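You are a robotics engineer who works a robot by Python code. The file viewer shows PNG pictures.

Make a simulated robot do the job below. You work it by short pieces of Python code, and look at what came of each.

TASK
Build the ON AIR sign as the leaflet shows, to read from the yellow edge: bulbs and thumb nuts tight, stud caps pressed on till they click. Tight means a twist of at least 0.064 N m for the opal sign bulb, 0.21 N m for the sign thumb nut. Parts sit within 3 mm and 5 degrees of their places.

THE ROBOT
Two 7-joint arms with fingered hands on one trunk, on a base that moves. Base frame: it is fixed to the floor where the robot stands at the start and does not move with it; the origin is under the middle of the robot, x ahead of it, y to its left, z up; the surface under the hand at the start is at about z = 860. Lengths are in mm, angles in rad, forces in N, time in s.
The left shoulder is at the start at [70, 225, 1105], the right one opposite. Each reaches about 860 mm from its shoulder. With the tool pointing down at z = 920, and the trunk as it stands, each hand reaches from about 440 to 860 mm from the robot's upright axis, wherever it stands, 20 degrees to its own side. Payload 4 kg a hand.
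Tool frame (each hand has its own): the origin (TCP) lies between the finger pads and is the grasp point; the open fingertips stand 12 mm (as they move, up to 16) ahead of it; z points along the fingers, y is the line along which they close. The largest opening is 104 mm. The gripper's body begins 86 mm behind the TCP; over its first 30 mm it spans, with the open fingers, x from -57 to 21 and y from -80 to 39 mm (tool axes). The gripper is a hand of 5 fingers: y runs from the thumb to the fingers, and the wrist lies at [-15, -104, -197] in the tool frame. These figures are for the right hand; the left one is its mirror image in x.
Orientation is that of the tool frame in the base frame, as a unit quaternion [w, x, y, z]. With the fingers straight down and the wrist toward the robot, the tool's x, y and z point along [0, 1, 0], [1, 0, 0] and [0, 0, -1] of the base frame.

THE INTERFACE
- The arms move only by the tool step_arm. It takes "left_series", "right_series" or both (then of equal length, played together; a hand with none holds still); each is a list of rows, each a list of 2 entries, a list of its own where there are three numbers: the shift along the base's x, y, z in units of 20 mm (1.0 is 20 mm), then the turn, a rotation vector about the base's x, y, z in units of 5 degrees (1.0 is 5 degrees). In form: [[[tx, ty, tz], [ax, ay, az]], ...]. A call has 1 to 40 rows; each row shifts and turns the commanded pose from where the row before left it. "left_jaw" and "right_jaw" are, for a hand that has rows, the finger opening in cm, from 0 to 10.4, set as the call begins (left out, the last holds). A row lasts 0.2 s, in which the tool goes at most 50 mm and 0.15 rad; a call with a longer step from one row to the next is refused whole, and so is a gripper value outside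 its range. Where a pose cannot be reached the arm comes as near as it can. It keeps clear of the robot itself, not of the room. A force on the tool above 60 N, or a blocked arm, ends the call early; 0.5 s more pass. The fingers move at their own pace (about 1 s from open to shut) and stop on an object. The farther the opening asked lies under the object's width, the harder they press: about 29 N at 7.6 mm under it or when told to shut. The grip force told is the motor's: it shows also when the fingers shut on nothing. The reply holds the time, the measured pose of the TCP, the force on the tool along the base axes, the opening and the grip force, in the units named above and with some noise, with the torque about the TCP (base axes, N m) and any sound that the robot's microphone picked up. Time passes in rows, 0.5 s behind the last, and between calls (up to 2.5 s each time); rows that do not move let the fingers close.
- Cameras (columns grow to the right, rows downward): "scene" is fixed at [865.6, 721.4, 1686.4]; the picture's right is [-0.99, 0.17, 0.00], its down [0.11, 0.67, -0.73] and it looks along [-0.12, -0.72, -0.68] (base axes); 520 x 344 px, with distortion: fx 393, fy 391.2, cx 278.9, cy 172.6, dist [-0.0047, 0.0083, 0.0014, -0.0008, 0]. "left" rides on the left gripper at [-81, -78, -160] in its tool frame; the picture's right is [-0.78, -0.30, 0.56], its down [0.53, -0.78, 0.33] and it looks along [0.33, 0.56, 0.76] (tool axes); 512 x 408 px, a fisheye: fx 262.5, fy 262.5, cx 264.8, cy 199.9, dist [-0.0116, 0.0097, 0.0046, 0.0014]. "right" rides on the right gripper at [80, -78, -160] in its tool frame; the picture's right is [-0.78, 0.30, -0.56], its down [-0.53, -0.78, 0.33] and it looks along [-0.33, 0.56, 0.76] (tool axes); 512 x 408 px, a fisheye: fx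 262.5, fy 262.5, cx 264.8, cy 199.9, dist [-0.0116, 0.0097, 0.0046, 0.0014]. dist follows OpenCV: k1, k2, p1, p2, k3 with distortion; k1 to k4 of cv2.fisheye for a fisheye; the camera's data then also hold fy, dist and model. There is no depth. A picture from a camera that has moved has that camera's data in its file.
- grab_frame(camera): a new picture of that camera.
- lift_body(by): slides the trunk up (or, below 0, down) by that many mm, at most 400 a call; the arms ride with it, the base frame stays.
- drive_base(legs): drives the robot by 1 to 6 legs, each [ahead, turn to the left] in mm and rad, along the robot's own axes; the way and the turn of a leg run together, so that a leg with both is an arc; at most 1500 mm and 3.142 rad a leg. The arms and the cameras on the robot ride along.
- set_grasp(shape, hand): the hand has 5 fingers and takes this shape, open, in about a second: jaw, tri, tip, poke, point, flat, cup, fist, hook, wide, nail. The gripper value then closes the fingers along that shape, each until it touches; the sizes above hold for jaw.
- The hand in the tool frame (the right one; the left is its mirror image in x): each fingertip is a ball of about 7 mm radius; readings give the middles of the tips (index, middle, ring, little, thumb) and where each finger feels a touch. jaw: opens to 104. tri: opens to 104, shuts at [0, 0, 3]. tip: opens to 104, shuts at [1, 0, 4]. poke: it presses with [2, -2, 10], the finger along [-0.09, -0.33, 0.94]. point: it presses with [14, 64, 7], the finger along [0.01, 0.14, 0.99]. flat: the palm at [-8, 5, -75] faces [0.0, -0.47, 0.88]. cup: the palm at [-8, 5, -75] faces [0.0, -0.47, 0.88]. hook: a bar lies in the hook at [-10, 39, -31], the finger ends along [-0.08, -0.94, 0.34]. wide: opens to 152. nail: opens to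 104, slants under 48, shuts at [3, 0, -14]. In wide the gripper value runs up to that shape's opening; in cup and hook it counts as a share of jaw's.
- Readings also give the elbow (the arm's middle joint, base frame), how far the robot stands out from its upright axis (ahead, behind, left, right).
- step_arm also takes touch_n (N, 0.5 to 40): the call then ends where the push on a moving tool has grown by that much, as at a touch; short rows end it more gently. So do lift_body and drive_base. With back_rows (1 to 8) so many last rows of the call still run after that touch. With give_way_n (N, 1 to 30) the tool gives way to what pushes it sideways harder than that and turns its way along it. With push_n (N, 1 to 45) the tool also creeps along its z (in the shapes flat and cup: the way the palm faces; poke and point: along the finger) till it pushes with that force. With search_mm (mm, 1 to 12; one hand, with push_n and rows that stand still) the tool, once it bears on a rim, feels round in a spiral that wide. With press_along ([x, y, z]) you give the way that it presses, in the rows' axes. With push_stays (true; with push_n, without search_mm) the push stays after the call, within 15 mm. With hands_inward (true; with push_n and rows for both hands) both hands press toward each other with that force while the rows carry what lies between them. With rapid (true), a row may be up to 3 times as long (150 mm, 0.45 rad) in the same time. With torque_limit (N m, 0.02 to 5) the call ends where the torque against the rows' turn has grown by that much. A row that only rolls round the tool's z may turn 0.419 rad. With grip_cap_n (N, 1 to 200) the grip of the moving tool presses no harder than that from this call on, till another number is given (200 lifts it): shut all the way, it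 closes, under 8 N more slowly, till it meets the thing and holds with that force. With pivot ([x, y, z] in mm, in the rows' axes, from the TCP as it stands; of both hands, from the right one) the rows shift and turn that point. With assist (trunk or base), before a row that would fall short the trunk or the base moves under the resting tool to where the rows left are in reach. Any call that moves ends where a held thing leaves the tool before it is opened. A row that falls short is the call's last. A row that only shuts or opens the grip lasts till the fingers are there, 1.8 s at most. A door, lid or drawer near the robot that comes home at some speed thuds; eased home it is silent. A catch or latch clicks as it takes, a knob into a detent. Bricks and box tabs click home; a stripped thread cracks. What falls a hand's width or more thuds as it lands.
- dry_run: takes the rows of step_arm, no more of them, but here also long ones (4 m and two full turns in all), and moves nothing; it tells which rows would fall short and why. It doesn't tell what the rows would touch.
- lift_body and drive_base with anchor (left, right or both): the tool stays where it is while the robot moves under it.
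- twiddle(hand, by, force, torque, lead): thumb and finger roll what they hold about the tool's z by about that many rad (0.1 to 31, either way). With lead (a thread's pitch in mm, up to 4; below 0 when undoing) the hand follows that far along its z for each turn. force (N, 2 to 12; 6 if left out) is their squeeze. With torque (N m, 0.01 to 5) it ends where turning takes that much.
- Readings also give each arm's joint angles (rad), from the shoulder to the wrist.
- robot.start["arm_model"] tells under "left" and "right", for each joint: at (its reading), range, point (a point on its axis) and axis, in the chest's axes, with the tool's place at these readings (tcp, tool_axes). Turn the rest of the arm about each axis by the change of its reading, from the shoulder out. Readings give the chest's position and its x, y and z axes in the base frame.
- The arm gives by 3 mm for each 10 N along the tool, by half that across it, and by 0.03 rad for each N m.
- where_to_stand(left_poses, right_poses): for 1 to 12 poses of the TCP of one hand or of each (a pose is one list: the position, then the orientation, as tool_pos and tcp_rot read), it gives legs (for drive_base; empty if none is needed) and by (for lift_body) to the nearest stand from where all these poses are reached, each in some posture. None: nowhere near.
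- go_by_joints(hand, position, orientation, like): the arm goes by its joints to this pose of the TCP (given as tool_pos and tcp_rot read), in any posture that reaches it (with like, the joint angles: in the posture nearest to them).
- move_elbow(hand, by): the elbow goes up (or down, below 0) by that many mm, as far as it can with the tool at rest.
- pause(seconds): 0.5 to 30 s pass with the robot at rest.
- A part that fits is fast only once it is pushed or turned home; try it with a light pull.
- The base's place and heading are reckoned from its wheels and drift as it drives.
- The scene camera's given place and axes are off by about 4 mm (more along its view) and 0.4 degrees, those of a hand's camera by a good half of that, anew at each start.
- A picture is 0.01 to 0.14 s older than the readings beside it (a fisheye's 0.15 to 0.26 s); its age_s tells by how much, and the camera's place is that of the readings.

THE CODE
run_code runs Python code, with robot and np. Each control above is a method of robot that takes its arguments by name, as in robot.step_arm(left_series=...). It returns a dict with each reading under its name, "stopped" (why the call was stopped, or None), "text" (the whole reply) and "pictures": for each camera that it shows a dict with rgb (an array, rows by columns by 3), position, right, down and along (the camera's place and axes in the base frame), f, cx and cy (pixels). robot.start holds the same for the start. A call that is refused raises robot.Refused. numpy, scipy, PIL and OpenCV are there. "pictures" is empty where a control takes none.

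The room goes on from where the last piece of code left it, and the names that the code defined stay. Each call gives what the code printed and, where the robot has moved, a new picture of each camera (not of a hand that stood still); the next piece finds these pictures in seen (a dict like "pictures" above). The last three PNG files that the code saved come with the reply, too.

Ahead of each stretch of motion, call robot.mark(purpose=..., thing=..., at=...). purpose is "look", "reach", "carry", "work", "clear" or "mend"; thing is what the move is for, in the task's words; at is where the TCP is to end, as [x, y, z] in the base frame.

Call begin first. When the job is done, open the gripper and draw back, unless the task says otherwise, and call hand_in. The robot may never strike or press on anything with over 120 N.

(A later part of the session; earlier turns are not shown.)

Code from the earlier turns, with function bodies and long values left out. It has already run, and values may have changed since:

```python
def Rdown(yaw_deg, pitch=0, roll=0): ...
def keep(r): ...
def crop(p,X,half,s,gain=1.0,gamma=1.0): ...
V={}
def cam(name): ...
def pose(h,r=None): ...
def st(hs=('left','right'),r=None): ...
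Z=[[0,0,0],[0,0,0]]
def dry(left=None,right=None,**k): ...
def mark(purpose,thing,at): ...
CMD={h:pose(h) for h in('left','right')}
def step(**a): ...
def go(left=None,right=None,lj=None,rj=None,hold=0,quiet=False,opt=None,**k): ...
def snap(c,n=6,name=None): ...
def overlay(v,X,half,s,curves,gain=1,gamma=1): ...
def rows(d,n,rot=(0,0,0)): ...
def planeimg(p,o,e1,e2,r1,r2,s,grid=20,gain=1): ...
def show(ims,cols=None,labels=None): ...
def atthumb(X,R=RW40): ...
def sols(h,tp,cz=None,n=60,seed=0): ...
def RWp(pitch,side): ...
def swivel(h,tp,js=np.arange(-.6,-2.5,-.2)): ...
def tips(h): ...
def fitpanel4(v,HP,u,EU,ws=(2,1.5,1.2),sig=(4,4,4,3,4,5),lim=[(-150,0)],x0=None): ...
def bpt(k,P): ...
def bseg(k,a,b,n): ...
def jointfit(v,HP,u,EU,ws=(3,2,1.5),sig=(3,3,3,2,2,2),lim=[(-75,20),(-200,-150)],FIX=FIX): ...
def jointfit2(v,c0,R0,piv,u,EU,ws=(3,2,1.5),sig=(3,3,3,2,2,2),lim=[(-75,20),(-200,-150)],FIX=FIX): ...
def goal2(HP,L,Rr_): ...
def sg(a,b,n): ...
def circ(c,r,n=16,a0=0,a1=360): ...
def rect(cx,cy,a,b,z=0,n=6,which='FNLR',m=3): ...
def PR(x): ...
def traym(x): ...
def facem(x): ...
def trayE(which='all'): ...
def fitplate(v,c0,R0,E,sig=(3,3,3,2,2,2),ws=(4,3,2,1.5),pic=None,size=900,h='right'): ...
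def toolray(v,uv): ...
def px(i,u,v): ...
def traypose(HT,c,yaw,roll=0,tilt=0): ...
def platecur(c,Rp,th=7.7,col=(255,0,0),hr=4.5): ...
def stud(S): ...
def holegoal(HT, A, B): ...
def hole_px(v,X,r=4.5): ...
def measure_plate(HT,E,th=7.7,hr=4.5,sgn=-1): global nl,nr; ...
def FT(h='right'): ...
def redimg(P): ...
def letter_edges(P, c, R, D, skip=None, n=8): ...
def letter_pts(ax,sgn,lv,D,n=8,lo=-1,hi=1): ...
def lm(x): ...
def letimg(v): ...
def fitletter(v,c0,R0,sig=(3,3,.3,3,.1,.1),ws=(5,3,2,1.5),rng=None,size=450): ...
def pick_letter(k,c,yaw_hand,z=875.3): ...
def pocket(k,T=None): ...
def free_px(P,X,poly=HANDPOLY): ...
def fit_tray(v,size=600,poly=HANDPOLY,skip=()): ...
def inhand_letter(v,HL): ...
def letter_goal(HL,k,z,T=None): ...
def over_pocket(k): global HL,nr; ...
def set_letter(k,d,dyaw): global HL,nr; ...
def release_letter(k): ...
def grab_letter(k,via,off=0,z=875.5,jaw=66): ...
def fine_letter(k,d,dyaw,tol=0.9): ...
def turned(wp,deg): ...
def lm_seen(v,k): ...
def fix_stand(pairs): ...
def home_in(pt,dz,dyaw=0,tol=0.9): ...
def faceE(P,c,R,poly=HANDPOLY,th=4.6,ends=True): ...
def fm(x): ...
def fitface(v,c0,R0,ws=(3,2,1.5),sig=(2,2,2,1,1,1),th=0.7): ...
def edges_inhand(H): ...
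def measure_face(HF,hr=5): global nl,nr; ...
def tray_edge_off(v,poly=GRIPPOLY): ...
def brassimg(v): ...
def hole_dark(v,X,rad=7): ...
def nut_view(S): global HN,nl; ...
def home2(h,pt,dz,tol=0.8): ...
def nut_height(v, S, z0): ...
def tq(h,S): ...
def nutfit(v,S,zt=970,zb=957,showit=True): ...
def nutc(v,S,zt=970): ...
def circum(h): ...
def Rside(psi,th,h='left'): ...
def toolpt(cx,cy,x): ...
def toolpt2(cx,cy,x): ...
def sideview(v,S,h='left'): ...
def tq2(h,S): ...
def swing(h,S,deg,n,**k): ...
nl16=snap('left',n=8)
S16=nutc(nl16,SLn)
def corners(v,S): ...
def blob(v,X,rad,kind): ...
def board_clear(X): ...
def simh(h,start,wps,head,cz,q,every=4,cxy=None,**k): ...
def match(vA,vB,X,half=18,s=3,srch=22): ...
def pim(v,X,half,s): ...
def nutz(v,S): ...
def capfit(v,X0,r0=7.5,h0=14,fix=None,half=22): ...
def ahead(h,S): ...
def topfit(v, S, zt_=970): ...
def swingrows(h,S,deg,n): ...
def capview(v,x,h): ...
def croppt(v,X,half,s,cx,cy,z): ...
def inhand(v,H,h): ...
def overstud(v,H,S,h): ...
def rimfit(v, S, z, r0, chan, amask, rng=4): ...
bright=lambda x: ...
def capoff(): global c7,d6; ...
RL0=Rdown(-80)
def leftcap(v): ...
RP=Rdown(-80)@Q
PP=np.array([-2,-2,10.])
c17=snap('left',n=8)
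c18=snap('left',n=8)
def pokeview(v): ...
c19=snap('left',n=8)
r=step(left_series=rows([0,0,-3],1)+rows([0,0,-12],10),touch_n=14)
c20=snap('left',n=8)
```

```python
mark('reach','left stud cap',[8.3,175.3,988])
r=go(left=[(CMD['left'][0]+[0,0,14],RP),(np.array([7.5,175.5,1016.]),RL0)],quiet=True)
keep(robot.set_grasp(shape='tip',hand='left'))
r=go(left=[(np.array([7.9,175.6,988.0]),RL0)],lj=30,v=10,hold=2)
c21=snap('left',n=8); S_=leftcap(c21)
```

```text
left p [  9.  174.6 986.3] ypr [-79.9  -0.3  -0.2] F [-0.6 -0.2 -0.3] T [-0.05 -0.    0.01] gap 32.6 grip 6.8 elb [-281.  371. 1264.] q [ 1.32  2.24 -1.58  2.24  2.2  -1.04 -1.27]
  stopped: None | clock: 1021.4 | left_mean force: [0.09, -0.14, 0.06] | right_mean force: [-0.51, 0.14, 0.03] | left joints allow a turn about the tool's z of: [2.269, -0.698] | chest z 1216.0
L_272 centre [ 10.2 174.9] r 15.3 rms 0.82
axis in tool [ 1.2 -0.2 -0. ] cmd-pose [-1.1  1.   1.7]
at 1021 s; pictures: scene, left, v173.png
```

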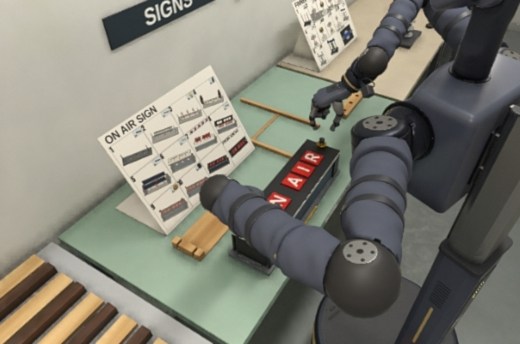

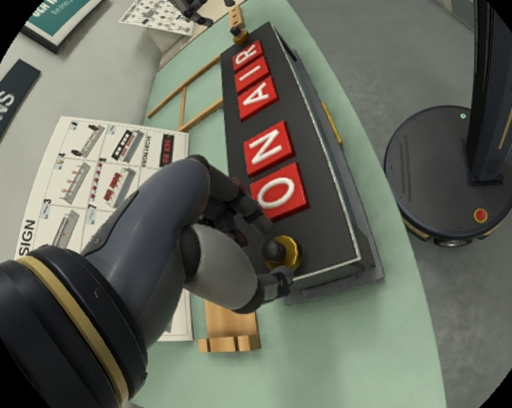

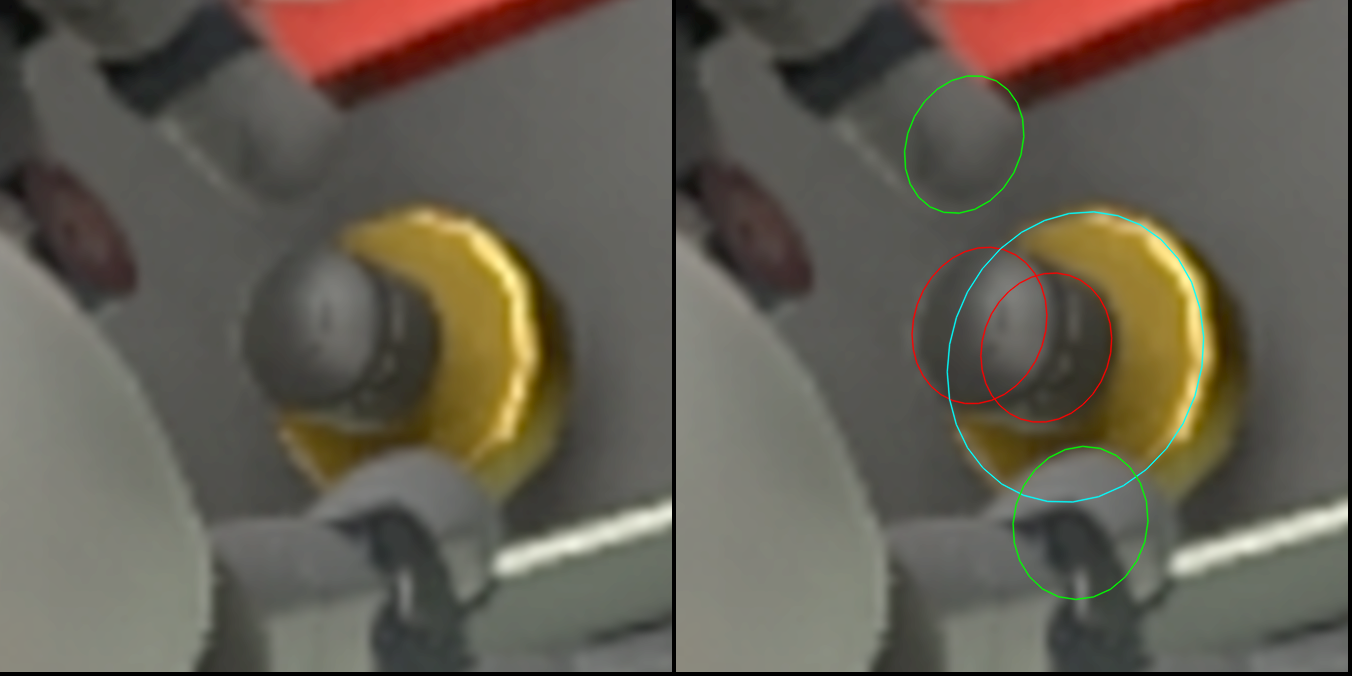

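```python
mark('work','left stud cap',[8.3,175.3,989])
r=step(left_series=[Z]*4,left_jaw=0,grip_cap_n=7); st('left'); z0=pose('left')[0][2]
r=step(left_series=rows([0.3,0,2.5],2)+[Z]*2); st('left'); print('rose',pose('left')[0][2]-z0,r['left_fingertips'])
c22=snap('left',n=8); S_=leftcap(c22)
```

```text
left p [  8.8 174.4 986.4] ypr [-79.9  -0.2  -0.2] F [-0.4 -0.2 -0.4] T [-0.04 -0.01 -0.02] gap 9.5 grip 7.0 elb [-278.  369. 1262.] q [ 1.32  2.24 -1.58  2.24  2.2  -1.04 -1.28]
  stopped: None | clock: 1023.5 | left_mean force: [-0.11, -0.05, 0.31] | left_touch: [[-0.5, 8.3, 5.2], -, -, -, [-1.0, -10.6, 2.3]] | right_mean force: [0.2, 0.1, 0.11] | left joints allow a turn about the tool's z of: [2.269, -0.698] | chest z 1216.0
left p [ 10.4 174.5 985.6] ypr [-79.9  -0.3  -0.2] F [-0.5 -0.5 -3.7] T [-0.04  0.02 -0.02] gap 9.5 grip 7.3 elb [-280.  370. 1260.] q [ 1.32  2.24 -1.58  2.24  2.2  -1.04 -1.27]
  stopped: None | clock: 1024.4 | left_mean force: [-0.68, -0.11, -3.97] | left_touch: [[-0.6, 5.9, 3.7], -, -, -, [-0.8, -10.5, 3.2]] | right_mean force: [0.51, 0.16, 0.25] | left joints allow a turn about the tool's z of: [2.269, -0.698] | chest z 1216.0
rose -0.7999999999999545 [[-1.2, 10.9, 3.7], [8.2, -2.6, -59.4], [24.9, -3.9, -66.3], [36.7, -5.3, -71.3], [0.3, -15.1, 2.9]]
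L_273 centre [ 10.9 176. ] r 15.46 rms 0.93
axis in tool [ 0.8 -1.3  0. ] cmd-pose [-2.2  1.1  4.9]
at 1024 s; pictures: scene, left, v174.png
```

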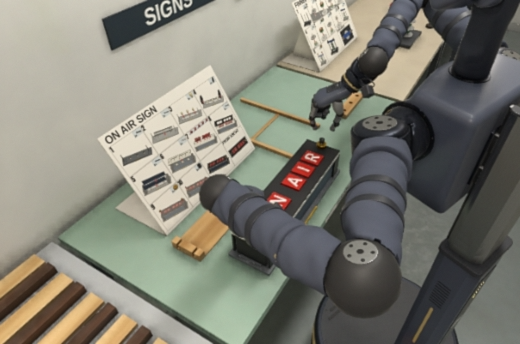

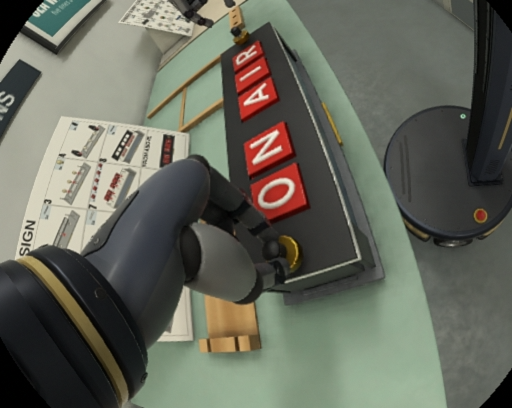

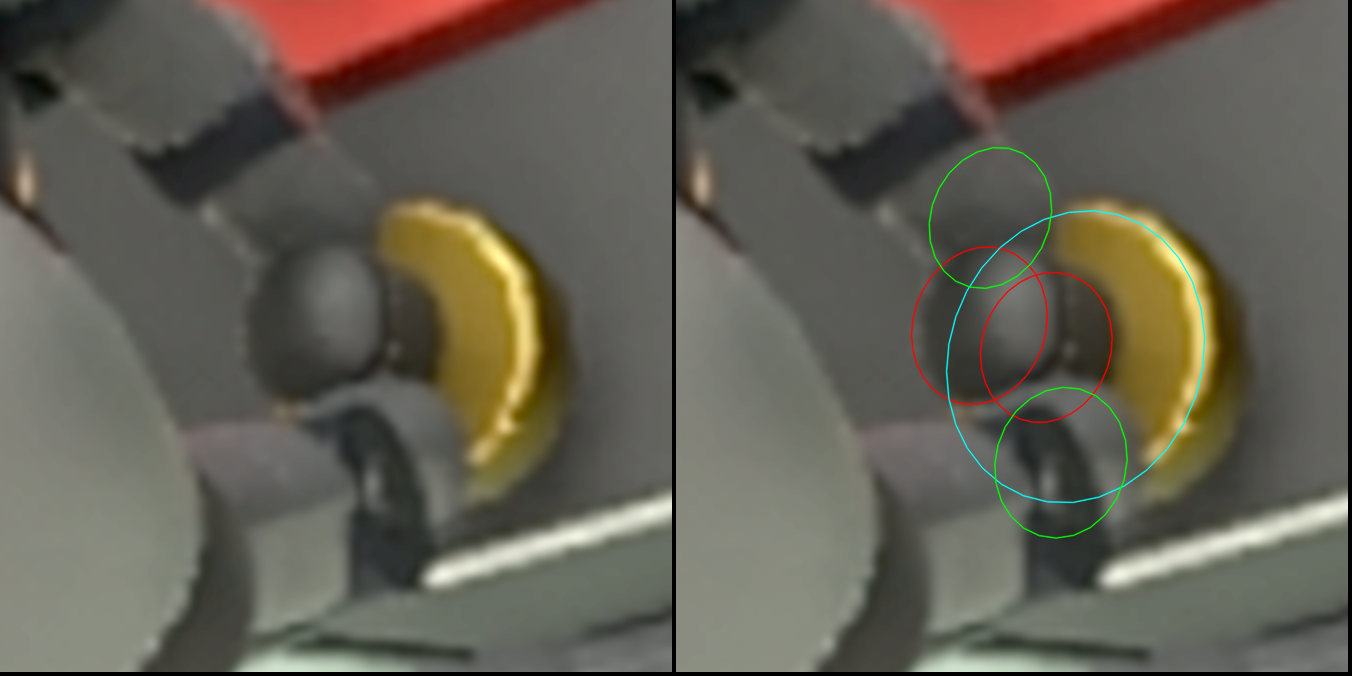

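```python
r=step(left_series=[Z]*2,left_jaw=3.4)
pl_,Rl_=CMD['left']; pr_,Rr_=CMD['right']
wl=[(pl_+[0,0,45],Rl_),(np.array([40,280,1080.]),Rdown(-70))]; wr=[(np.array([25,-300,1075.]),Rdown(28))]
dry(left=wl,right=wr)
mark('clear','sign',[40,280,1080])
r=go(left=wl,right=wr,lj=60,rj=60,v=24,hold=1)
fL=snap('left',n=10); fR=snap('right',n=10); fS=snap('scene',n=10)
show([crop(cam(fL),[8,60,950],150,3,1.2,.8),crop(cam(fR),[5,-60,950],150,3,1.1,.8)],2)
show([crop(cam(fS),[5,-10,920],90,6,1.1,.8)],1)
```

```text
7 rows: every row is in reach
left fingertips at the last pose, as now bent (base frame): [[895.0, 168.0, 1073.0], [913.0, 191.0, 1125.0], [930.0, 188.0, 1133.0], [941.0, 185.0, 1139.0], [912.0, 214.0, 1074.0]]
right fingertips at the last pose, as now bent (base frame): [[541.0, -248.0, 1072.0], [513.0, -251.0, 1123.0], [506.0, -266.0, 1131.0], [503.0, -277.0, 1138.0], [495.0, -238.0, 1073.0]]
left p [  41.4  279.3 1078. ] ypr [-70.1  -0.1  -0.2] F [-0.1 -0.7 -0.5] T [-0.02 -0.02  0.01] gap 59.4 grip 0.0 elb [-291.  367. 1268.] q [ 1.32  2.28 -1.32  1.89  2.36 -1.36 -1.27]
right p [  24.9 -300.3 1075.4] ypr [27.9 -0.   0.2] F [0.4 0.1 0.2] T [ 0.02 -0.02  0.  ] gap 60.3 grip 0.0 elb [-209. -625. 1332.] q [ 2.03  0.65 -1.85  2.23  1.38 -0.87  0.86]
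  stopped: None | clock: 1028.3 | left joints allow a turn about the tool's z of: [2.269, -4.363] | right joints allow a turn about the tool's z of: [2.793, -3.665] | chest z 1215.8
at 1028 s; pictures: scene, right, left, v175.png, v176.png
```

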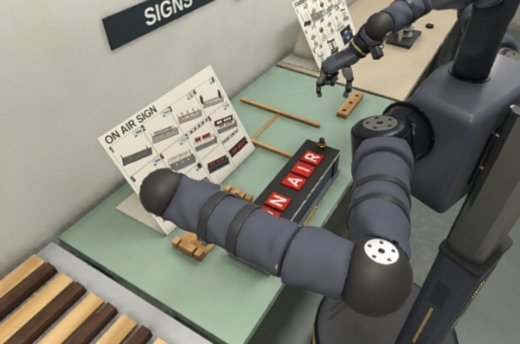

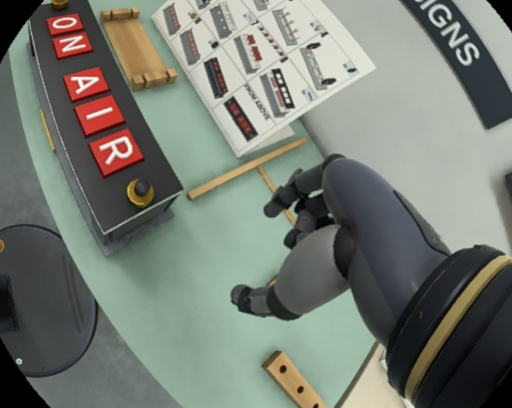

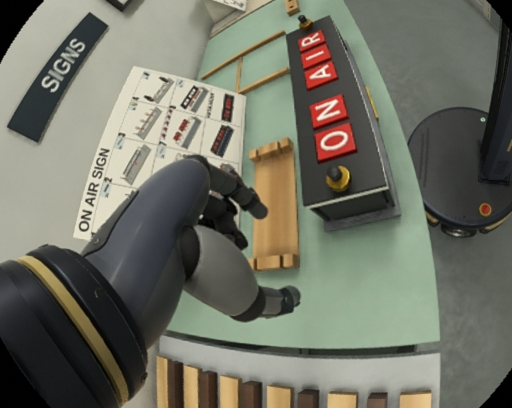

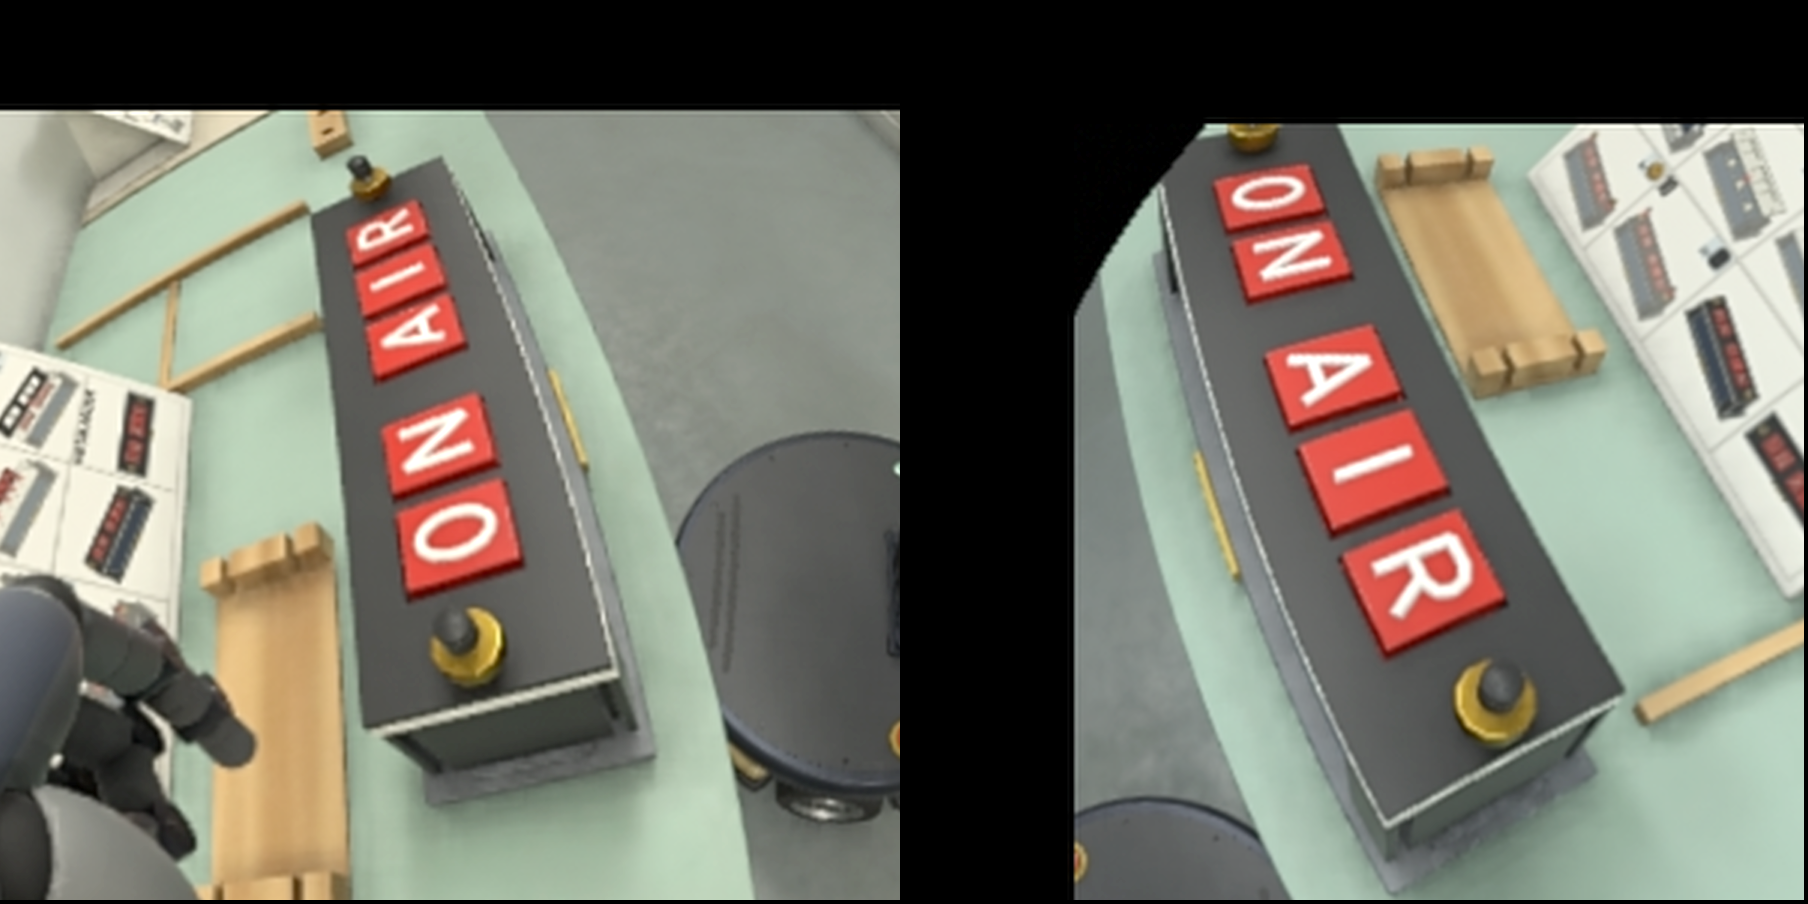

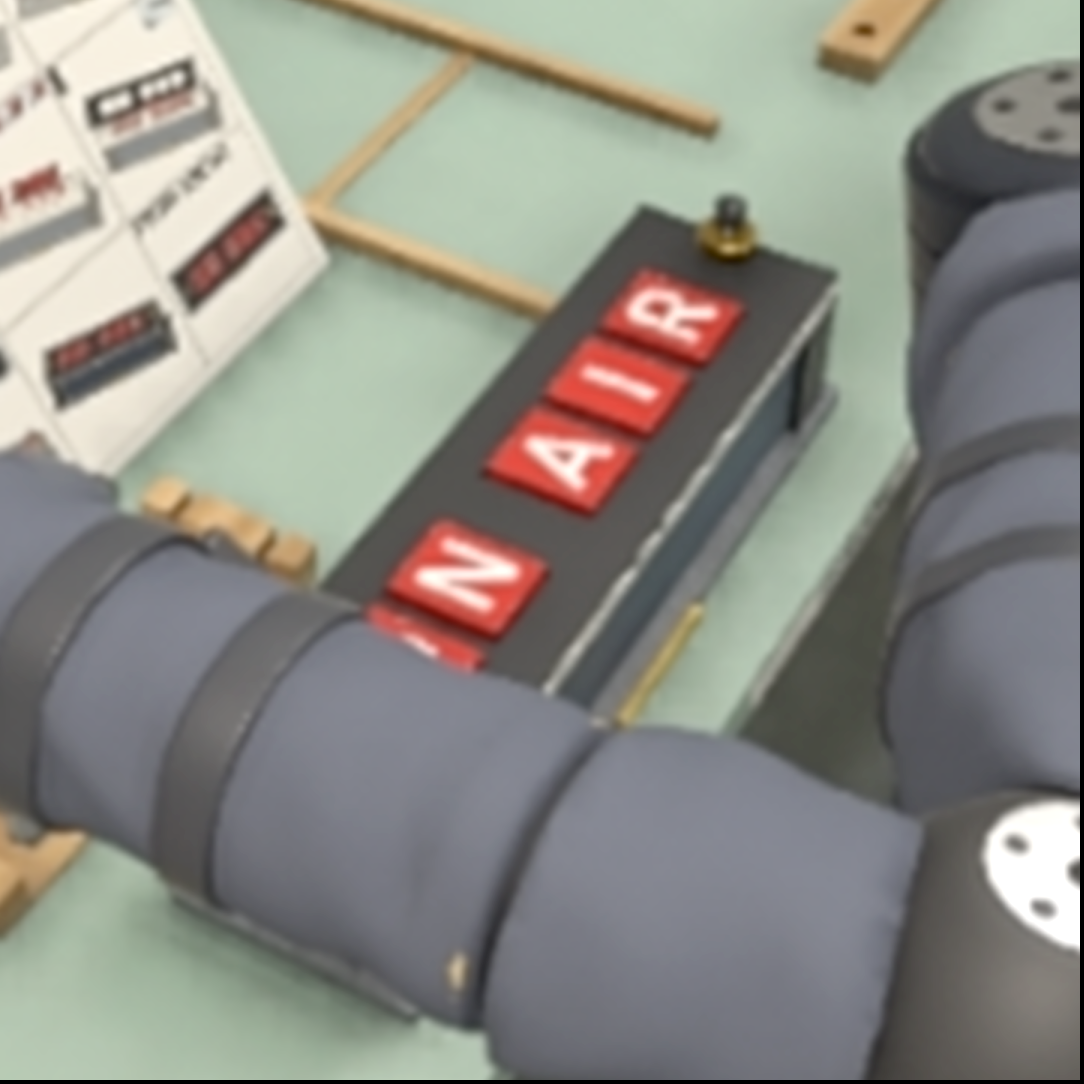

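```python
ims=[planeimg(cam(nl16),[S16[0],S16[1],970],[1,0,0],[0,-1,0],(-22,22),(-22,22),10,grid=100,gain=1.2)]
for v,S_ in ((c19,[9.3,175.9]),(c21,[10.2,174.9]),(c17,[10.8,176.2])):
    ims.append(planeimg(cam(v),[S_[0],S_[1],971],[1,0,0],[0,-1,0],(-22,22),(-22,22),10,grid=100,gain=1.2))
show(ims,4)
show([planeimg(cam(fL),[0,0,964],[0,-1,0],[-1,0,0],(-230,240),(-80,70),3.6,grid=1e4,gain=1.2),planeimg(cam(fR),[0,0,964],[0,-1,0],[-1,0,0],(-230,240),(-80,70),3.6,grid=1e4,gain=1.1)],1)
```

```text
at 1028 s; pictures: v177.png, v178.png
```

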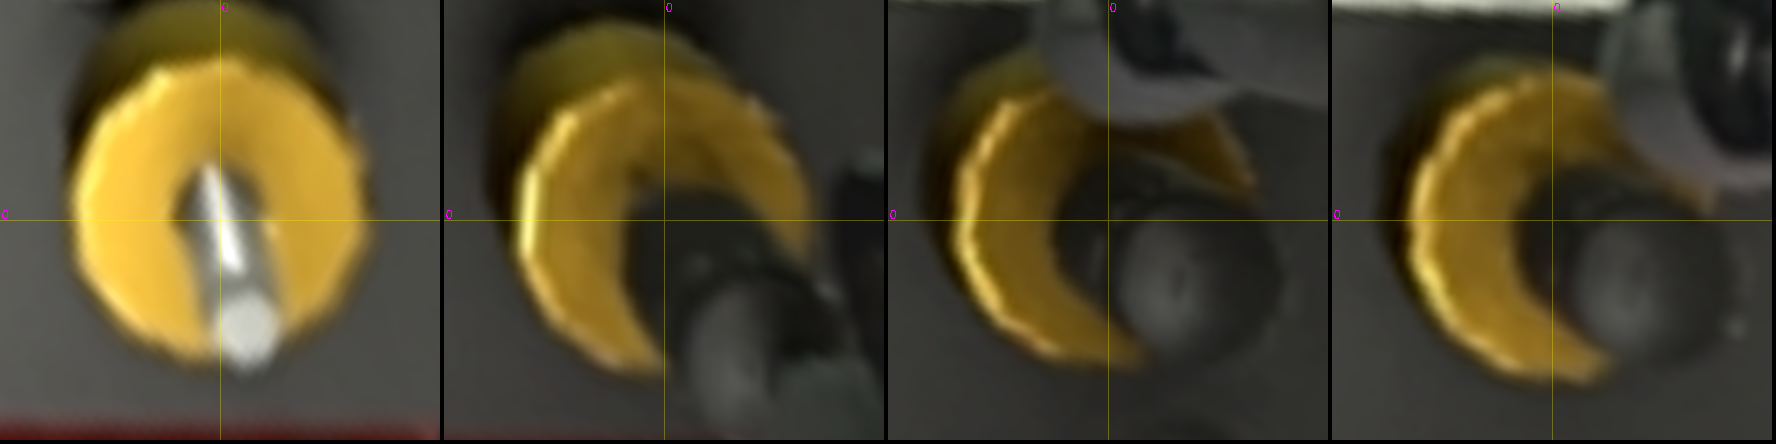

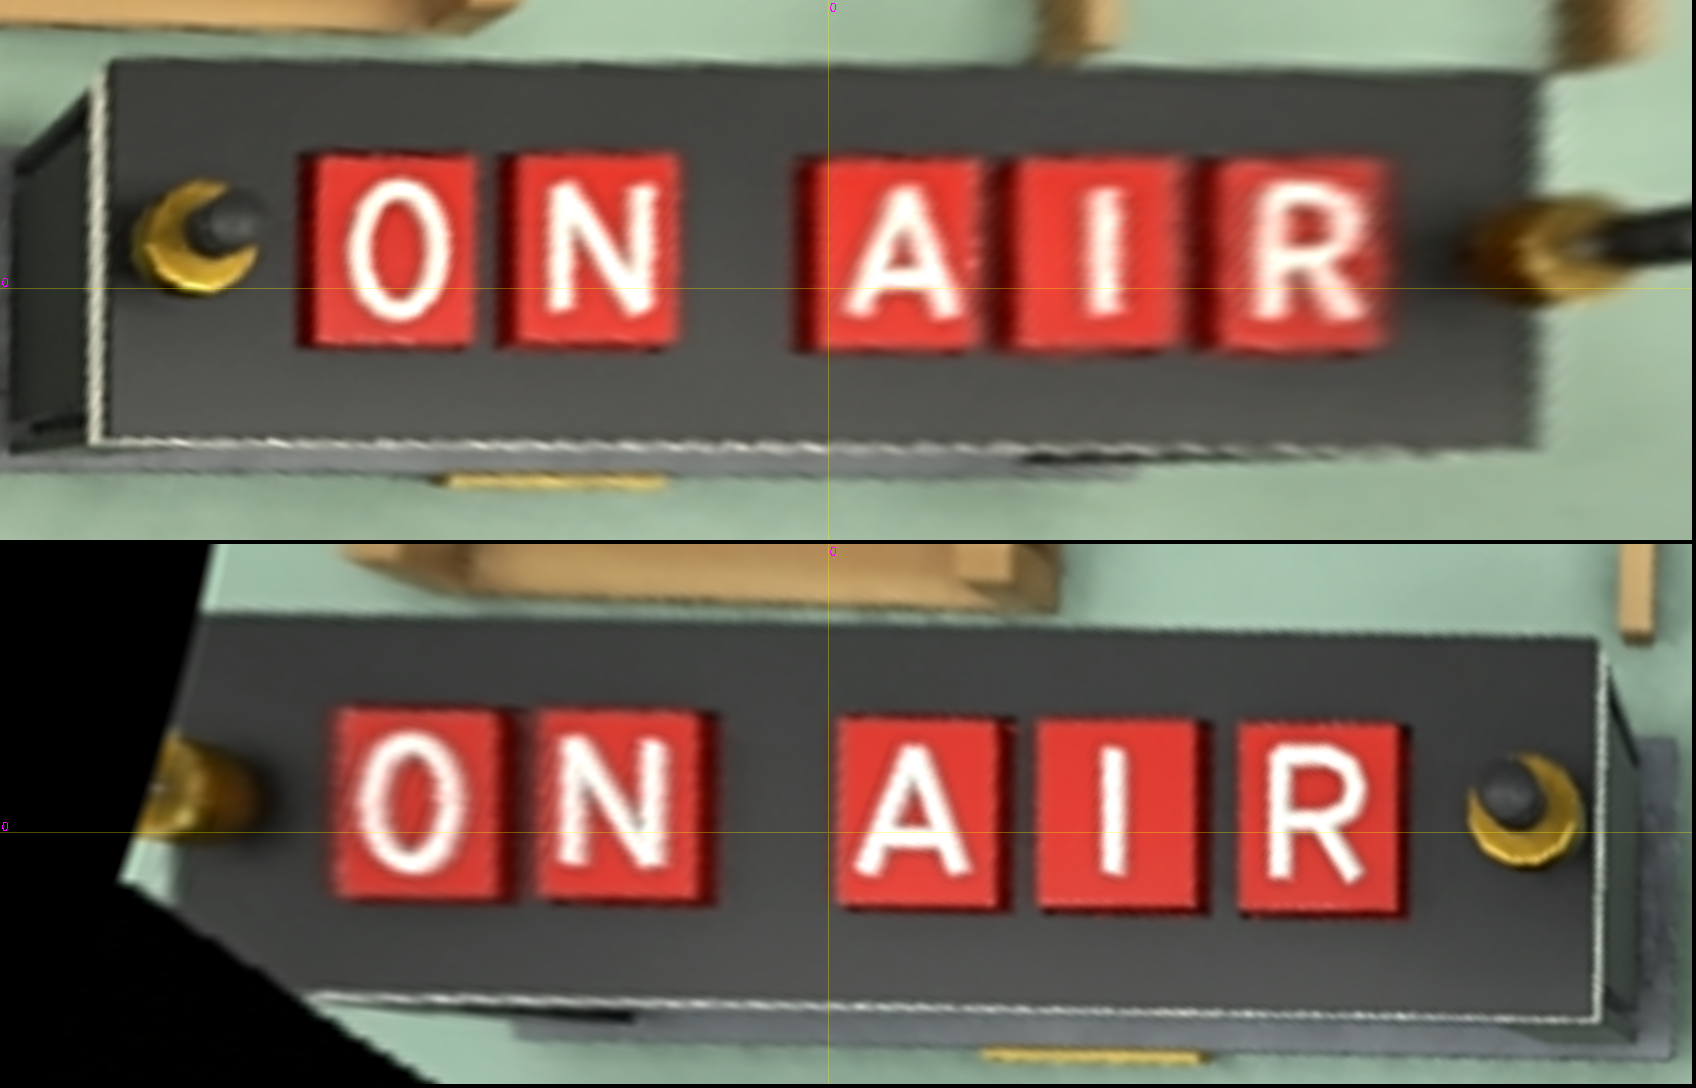

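Request:
hand_in()

```text
Handed in.
```

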